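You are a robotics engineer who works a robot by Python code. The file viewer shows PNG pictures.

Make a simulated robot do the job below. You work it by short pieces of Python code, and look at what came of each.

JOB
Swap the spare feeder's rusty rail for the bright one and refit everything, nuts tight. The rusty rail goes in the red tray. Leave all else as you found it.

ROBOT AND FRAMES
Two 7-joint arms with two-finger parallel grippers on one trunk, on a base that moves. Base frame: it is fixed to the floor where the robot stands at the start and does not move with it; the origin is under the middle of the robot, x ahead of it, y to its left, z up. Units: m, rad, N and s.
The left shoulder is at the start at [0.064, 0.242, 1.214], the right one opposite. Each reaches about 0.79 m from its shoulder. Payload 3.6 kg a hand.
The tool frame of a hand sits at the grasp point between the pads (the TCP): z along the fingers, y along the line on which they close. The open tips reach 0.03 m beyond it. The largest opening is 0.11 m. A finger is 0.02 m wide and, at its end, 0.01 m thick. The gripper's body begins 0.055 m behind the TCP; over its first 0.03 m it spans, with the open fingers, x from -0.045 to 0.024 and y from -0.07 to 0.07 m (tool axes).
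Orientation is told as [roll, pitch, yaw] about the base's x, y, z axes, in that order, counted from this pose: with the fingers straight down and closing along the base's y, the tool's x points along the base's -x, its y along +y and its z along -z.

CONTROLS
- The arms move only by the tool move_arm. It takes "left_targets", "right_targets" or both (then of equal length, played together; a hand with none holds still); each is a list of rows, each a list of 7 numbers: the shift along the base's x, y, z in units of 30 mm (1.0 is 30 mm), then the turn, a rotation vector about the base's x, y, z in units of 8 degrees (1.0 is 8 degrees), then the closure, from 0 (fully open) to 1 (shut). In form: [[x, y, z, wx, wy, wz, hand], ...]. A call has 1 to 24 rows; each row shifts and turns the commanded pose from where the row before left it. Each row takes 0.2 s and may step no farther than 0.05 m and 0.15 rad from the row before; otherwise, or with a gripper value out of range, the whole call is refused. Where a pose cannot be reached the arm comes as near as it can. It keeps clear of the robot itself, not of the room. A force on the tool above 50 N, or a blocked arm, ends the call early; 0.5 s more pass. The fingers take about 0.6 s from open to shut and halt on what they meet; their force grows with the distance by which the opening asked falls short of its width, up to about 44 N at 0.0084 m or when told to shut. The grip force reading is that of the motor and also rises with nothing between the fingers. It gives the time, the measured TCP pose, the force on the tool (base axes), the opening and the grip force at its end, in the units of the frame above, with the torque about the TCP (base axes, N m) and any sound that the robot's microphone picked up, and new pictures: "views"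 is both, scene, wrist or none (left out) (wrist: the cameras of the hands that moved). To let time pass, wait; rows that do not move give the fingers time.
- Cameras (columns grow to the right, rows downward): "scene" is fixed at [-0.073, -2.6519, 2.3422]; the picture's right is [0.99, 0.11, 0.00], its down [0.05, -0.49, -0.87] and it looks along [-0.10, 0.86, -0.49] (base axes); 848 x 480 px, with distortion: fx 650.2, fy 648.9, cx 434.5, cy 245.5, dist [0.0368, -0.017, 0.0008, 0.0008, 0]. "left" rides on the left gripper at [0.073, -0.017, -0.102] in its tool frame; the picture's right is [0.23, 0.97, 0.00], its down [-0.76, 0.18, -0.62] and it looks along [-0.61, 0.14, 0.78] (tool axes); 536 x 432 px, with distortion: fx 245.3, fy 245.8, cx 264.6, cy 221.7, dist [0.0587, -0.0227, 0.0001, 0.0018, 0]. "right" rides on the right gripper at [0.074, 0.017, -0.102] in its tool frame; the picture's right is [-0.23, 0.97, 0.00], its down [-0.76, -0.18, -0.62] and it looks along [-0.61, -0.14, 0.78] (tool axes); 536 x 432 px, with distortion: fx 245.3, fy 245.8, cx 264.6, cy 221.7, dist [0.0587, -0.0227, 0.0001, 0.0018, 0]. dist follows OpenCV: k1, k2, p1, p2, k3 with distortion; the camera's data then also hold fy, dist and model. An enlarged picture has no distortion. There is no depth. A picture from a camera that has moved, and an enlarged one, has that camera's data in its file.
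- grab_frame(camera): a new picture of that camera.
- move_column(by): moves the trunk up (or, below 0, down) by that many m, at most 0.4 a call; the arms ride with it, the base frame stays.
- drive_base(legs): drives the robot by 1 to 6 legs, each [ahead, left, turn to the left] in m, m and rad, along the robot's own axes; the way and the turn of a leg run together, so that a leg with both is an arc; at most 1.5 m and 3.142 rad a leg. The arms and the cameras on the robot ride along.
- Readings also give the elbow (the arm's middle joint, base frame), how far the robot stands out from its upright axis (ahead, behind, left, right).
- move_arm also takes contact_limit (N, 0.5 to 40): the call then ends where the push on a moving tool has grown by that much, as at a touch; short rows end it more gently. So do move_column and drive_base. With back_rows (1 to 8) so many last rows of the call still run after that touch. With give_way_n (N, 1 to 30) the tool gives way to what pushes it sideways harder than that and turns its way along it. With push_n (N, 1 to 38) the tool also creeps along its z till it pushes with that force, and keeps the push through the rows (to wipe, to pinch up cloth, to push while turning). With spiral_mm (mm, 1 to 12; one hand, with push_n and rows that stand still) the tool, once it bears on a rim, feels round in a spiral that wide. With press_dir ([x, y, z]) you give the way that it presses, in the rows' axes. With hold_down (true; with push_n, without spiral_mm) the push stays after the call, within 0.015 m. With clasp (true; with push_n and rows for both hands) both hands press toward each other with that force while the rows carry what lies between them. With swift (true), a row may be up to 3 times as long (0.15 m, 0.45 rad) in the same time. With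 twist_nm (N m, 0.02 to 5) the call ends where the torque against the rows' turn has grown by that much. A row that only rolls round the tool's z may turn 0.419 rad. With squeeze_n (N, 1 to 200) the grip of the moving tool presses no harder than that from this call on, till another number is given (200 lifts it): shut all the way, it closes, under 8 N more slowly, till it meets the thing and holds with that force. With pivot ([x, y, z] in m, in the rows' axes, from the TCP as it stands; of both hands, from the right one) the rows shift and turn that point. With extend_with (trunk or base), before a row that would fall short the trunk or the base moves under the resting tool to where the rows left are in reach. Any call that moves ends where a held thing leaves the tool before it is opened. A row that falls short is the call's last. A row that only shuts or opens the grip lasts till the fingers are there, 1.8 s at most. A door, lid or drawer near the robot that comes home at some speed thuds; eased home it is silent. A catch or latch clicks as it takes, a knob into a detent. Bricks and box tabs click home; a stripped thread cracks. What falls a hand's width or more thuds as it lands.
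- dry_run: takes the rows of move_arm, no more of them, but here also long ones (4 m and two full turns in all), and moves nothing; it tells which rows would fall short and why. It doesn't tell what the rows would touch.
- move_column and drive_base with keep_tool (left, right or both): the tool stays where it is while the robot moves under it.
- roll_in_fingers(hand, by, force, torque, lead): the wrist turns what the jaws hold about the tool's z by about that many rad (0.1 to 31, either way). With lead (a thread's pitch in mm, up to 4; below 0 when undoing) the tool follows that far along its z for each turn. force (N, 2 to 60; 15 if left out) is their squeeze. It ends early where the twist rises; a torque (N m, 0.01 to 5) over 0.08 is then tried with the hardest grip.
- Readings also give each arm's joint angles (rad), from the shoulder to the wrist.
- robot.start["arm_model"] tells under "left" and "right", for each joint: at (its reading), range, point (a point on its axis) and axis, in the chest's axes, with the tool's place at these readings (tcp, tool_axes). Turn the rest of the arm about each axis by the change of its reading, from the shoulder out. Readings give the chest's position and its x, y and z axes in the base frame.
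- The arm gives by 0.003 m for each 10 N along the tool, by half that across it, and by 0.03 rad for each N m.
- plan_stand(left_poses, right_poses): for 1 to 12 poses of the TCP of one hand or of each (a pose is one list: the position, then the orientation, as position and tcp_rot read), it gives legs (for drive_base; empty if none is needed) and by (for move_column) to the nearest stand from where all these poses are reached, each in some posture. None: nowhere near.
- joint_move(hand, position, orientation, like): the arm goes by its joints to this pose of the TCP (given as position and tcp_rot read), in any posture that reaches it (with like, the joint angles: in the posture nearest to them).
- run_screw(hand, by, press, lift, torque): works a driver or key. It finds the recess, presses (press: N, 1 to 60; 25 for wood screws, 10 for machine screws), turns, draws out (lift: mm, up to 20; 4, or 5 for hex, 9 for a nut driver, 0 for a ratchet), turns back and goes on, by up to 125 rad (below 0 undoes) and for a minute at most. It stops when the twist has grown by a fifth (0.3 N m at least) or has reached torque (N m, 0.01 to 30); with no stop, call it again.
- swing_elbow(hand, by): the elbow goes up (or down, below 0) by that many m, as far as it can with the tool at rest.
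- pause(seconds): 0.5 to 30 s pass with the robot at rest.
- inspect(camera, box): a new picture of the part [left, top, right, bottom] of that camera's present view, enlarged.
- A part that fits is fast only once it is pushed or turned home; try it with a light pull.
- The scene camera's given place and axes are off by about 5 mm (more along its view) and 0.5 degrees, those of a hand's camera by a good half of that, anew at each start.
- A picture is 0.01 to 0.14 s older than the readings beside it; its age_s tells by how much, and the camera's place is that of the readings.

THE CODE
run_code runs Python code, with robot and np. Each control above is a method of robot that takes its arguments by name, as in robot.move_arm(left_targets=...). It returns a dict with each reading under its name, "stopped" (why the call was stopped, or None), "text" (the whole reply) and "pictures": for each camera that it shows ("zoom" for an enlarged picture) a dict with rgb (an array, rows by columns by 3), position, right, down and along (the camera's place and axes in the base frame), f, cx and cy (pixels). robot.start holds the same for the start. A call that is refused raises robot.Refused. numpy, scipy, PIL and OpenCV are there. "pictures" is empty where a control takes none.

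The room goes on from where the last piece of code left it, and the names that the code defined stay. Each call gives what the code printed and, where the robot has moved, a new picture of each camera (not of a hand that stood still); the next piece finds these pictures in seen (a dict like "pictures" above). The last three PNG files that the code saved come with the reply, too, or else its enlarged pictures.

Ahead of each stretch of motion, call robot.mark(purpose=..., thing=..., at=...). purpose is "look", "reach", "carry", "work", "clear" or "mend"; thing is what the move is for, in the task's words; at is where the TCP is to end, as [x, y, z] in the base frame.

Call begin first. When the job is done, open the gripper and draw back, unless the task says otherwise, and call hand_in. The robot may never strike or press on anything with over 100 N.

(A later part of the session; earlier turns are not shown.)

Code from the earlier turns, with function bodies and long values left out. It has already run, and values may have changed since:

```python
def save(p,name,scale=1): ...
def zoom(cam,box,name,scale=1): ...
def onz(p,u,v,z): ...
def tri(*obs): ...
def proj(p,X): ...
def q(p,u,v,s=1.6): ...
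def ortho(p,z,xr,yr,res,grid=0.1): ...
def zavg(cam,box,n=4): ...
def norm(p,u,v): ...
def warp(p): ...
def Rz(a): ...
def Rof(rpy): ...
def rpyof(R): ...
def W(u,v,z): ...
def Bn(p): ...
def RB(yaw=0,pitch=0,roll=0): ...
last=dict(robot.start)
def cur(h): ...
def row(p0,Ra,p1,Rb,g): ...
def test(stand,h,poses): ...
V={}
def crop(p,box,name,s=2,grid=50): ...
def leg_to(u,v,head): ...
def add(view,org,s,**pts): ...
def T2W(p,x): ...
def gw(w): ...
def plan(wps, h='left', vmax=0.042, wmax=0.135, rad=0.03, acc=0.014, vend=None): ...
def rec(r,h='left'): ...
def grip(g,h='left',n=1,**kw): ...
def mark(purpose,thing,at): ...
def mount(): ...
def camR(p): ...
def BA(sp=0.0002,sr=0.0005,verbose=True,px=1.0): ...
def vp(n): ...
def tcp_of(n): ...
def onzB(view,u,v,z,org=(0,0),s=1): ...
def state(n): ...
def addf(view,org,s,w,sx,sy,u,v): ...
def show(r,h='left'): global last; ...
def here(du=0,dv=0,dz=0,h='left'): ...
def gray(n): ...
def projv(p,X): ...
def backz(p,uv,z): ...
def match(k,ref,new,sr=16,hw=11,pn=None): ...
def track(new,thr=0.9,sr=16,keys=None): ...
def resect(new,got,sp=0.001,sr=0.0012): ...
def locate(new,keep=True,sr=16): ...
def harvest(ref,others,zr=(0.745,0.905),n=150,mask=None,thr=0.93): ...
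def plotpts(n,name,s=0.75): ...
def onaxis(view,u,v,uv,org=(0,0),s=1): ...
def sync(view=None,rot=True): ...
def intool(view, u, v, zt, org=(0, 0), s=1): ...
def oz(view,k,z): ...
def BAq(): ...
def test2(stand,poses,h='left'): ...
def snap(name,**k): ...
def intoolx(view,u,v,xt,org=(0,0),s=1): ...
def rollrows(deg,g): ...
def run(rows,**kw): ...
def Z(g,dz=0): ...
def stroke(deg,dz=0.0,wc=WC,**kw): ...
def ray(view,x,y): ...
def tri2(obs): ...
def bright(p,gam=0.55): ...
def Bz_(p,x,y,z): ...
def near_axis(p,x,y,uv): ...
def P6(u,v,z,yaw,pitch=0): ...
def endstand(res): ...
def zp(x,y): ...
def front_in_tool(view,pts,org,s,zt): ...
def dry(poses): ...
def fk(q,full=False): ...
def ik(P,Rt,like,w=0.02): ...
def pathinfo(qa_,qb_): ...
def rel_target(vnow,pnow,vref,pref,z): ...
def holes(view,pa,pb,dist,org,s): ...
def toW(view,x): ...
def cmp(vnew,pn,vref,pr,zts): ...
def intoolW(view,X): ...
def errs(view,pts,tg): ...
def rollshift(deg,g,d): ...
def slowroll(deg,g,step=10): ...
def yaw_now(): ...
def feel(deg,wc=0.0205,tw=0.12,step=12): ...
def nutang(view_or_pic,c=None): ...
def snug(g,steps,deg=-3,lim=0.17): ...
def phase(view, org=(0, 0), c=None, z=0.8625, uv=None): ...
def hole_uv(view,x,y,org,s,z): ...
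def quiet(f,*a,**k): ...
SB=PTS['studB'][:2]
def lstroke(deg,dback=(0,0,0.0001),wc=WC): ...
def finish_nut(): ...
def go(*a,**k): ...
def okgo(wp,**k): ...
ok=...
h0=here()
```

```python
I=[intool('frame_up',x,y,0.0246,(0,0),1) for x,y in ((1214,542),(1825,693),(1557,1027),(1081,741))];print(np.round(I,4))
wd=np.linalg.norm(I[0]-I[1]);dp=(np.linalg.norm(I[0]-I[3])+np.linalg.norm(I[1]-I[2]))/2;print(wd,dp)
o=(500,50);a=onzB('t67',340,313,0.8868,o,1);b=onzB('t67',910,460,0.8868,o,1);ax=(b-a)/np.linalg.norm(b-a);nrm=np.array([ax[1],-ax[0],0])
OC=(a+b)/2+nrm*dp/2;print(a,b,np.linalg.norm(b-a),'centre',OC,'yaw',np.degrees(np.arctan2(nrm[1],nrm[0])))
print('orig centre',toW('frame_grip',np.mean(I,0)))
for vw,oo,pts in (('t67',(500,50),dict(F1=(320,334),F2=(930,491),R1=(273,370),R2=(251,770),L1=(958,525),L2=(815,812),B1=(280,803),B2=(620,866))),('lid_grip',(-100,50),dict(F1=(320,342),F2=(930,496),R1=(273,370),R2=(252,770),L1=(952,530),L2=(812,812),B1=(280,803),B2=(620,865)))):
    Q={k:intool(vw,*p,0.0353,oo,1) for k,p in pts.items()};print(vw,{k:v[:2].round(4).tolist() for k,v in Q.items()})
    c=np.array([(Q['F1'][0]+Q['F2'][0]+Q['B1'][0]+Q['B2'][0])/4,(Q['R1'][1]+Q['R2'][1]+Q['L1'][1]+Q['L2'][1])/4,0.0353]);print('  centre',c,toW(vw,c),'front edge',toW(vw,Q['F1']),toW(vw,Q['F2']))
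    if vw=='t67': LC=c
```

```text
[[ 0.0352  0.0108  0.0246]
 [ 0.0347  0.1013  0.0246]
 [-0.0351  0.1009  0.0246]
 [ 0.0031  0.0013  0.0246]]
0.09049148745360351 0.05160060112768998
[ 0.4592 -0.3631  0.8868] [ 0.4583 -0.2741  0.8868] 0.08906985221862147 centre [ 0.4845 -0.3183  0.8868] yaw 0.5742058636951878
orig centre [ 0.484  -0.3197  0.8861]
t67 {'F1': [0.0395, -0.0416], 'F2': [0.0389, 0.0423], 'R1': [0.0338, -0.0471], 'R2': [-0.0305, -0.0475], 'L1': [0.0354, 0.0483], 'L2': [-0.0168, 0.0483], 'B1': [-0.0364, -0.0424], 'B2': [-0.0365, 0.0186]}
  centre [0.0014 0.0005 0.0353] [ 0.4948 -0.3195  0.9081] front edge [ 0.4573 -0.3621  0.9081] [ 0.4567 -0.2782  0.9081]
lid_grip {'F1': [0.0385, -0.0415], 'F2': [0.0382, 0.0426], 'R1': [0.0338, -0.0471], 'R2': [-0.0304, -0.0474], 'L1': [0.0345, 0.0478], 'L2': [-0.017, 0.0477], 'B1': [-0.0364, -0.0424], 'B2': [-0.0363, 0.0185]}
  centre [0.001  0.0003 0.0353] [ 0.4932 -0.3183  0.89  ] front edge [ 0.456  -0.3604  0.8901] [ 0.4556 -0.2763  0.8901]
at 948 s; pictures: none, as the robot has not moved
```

```python
h0=here()
r=quiet(go,[((h0[0]-0.0009,h0[1]+0.001,h0[2]-0.003),None,None),((h0[0]-0.0009,h0[1]+0.001,0.9235),None,None)],vmax=0.002,acc=0.001,rad=0.0005,contact_limit=4,hold=2)
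snap('t68');locate('t68');print(toW('t68',LC));crop(V['t68'],(500,50,1750,1100),'a.png',1,100)
```

```text
t 951.7 stop row 14 the force on the tool changed uvz [ 0.4942 -0.3187  0.9235] rpy [ 0.06 -0.11  0.8 ] F [ 2.  -0.   0.1] T [-0.03 -0.06 -0.04] w 0.0204 g 21.7
t68 n 41 / 42 rms 0.6 corr [ 0.1 -0.2 -1.2 -0.3 -2.2  0.2]
t68 tcp [ 0.4948 -0.3192  0.9246] rpy [ 0.01 -0.14  0.75] tip [ 0.4949 -0.3192  0.8962] cmd [ 0.4939 -0.3185  0.9235] [0.  0.  0.5]
[ 0.4935 -0.3188  0.8893]
at 952 s; pictures: scene, left, a.png
```

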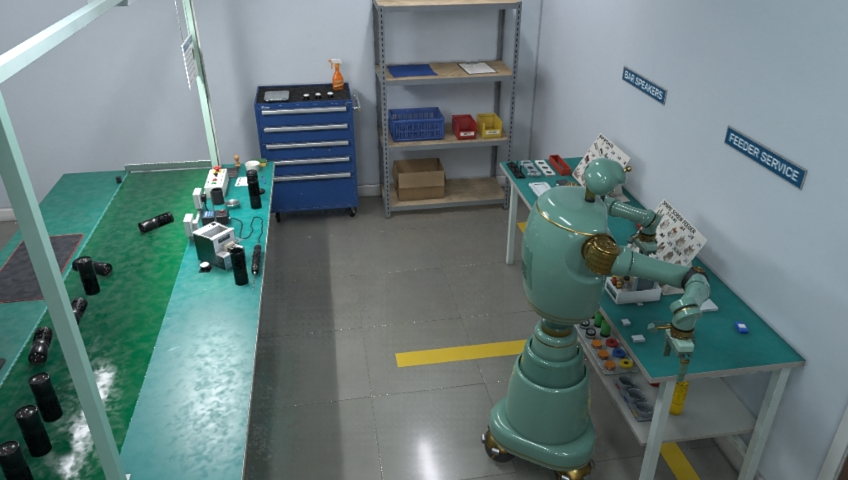

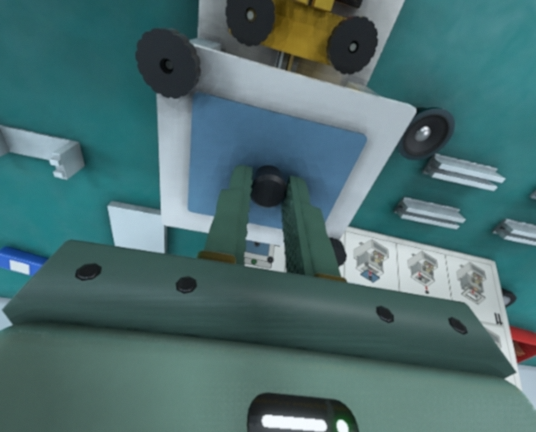

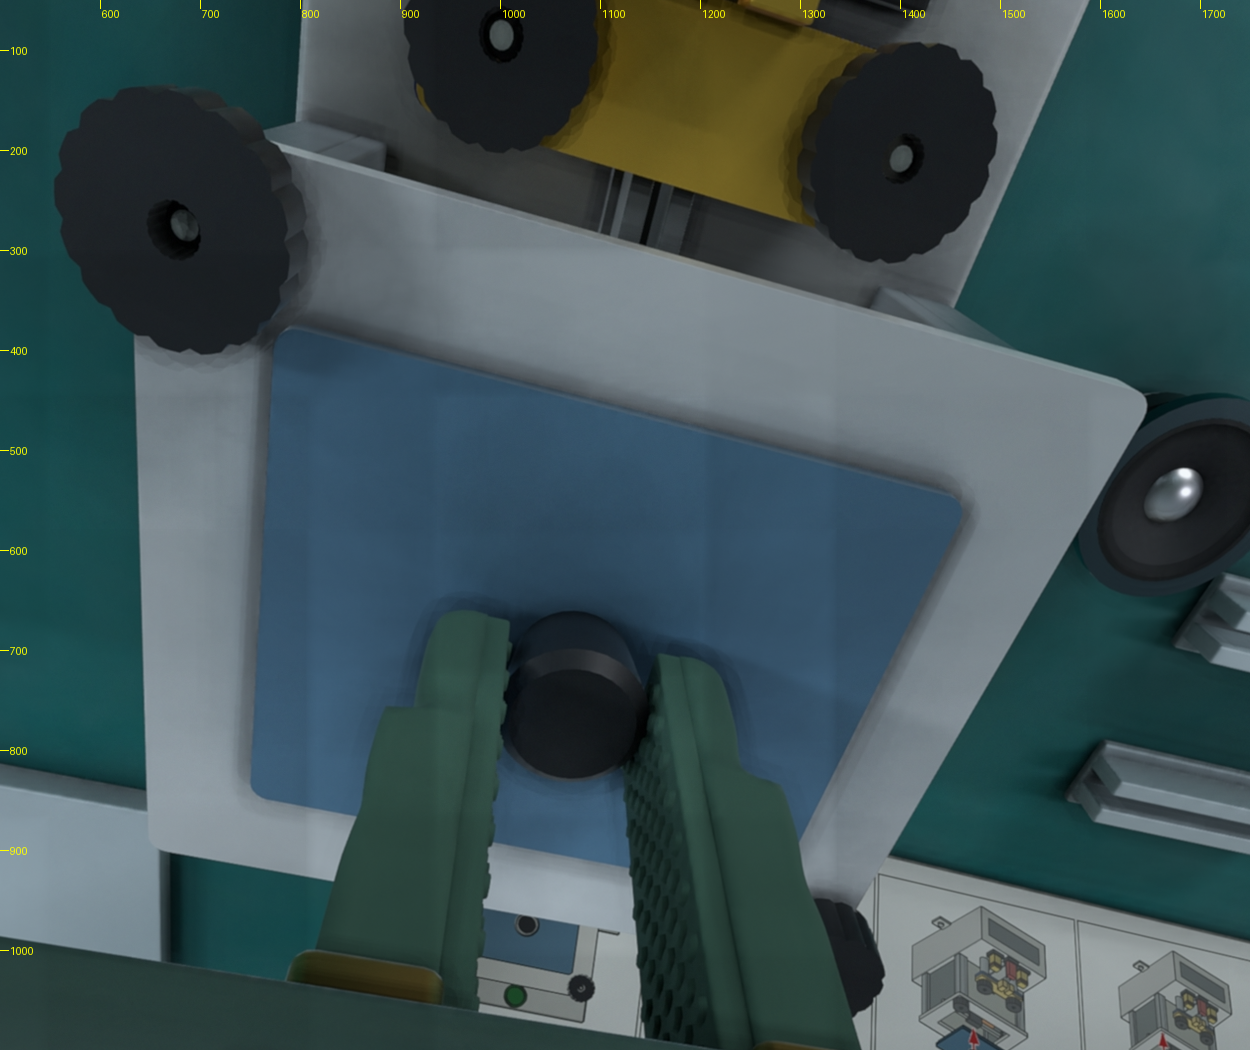

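```python
mark('clear','blue lid',(0.45,-0.30,1.06))
quiet(grip,gw(0.04),n=2,squeeze_n=200)
h0=here()
r=okgo([((h0[0],h0[1],0.97),None,gw(0.05)),((0.45,-0.30,1.06),None,0.0)],vmax=0.033,rad=0.03,hold=2)
snap('final',box=(0,0,536,400));locate('final');save(V['final'],'a.png',0.65);crop(V['final'],(700,30,1400,700),'b.png',1.7,100)
zf=zoom('scene',[590,190,720,310],'c.png',1.6)
```

```text
t 952.4 stop None uvz [ 0.4946 -0.3188  0.923 ] rpy [ 0.06 -0.11  0.8 ] F [-0.6 -0.2  0.1] T [-0.02  0.03  0.01] w 0.0405 g 0.0
t 954.3 stop None uvz [ 0.4506 -0.3009  1.0615] rpy [0.   0.   0.74] F [ 0.9 -0.5 -1.4] T [ 0.02  0.02 -0.02] w 0.1095 g 0.1
final n 104 / 107 rms 0.56 corr [ 0.6  0.8 -0.6  0.5 -0.   0.4]
final tcp [ 0.4517 -0.3008  1.0614] rpy [-0.03  0.02  0.72] tip [ 0.4517 -0.3008  1.033 ] cmd [ 0.45 -0.3   1.06] [0.  0.  0.5]
at 954 s; pictures: scene, left, a.png, b.png, c.png
```

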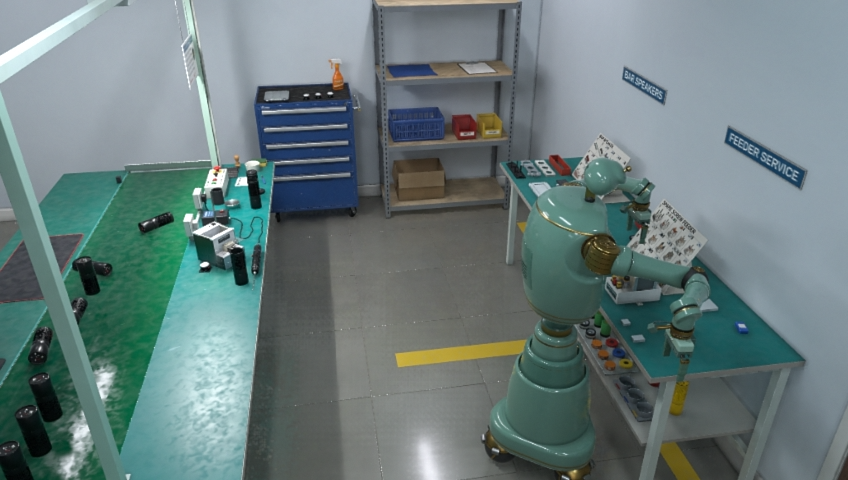

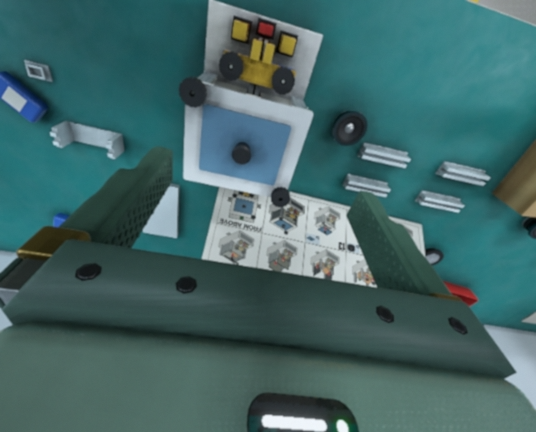

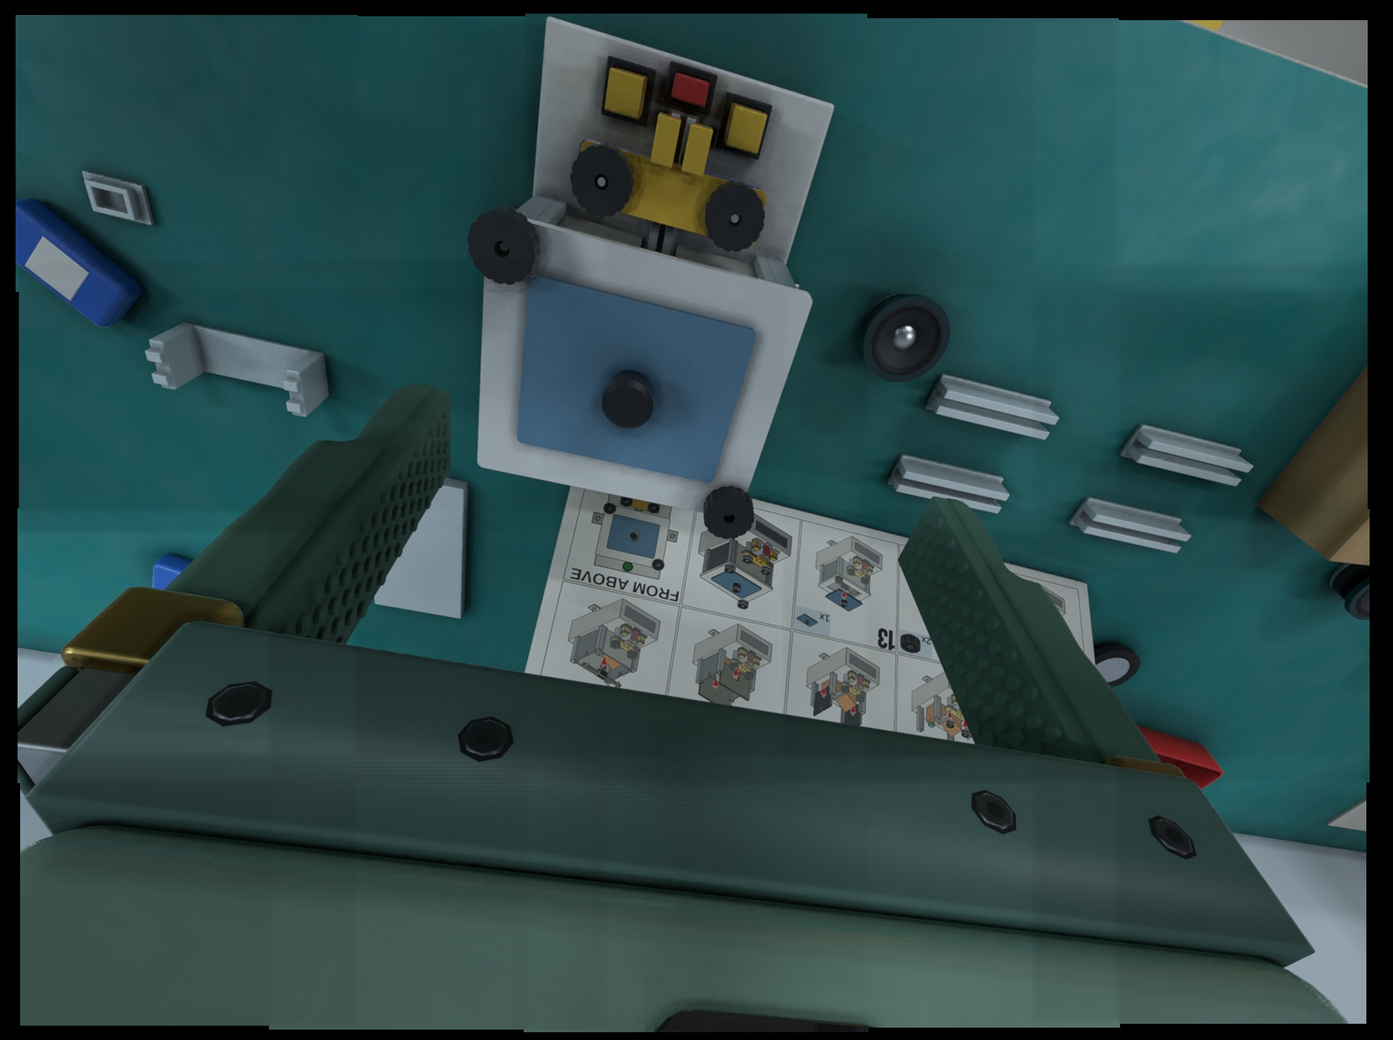

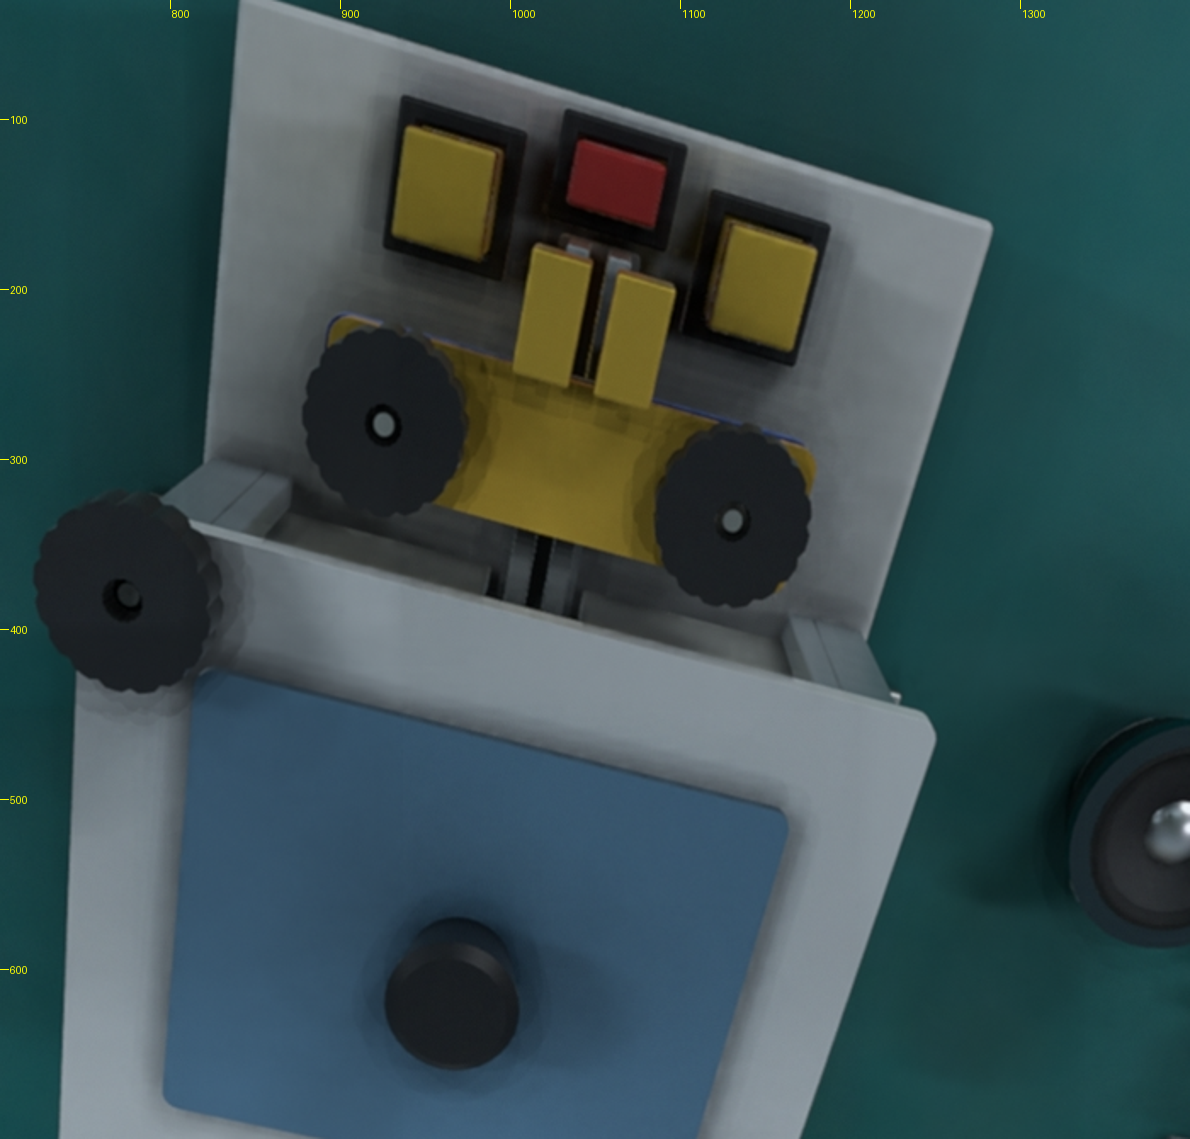

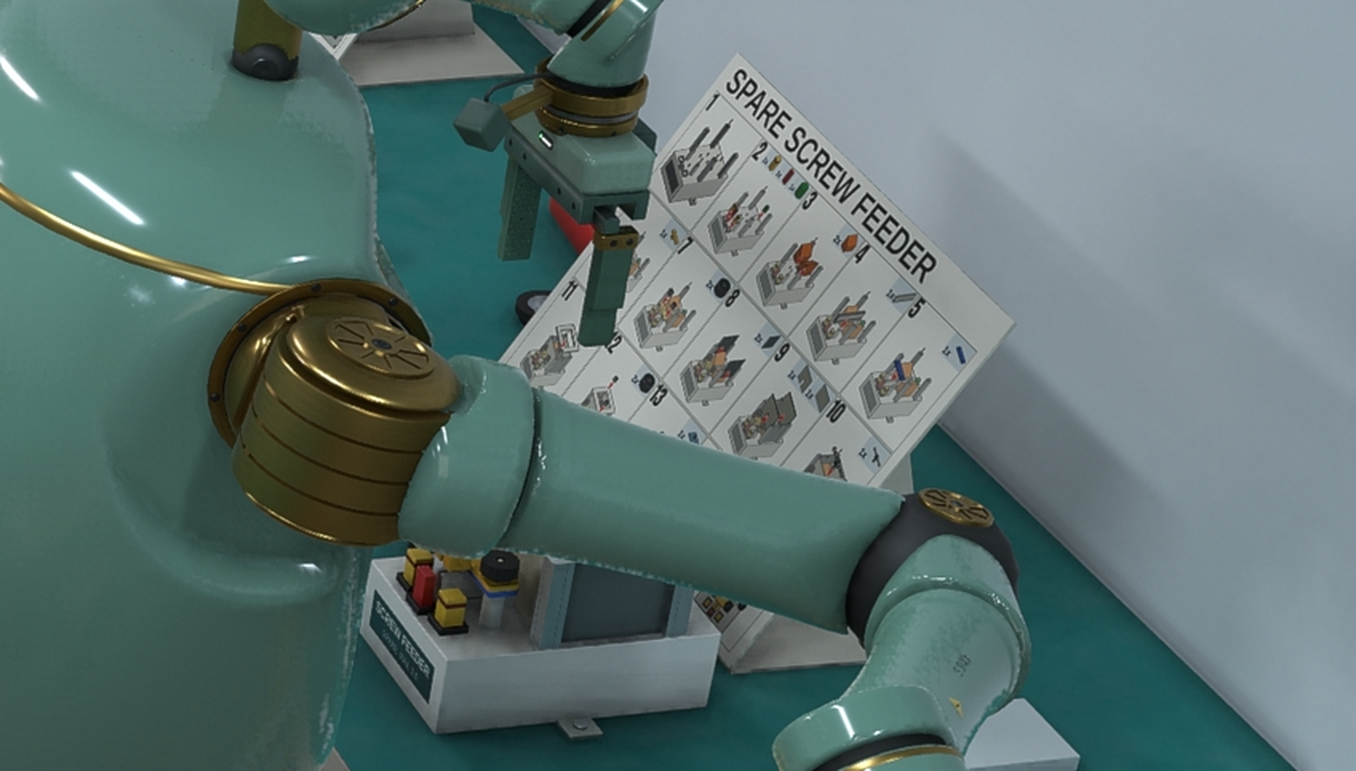

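Request:
hand_in()

```text
Handed in.
```

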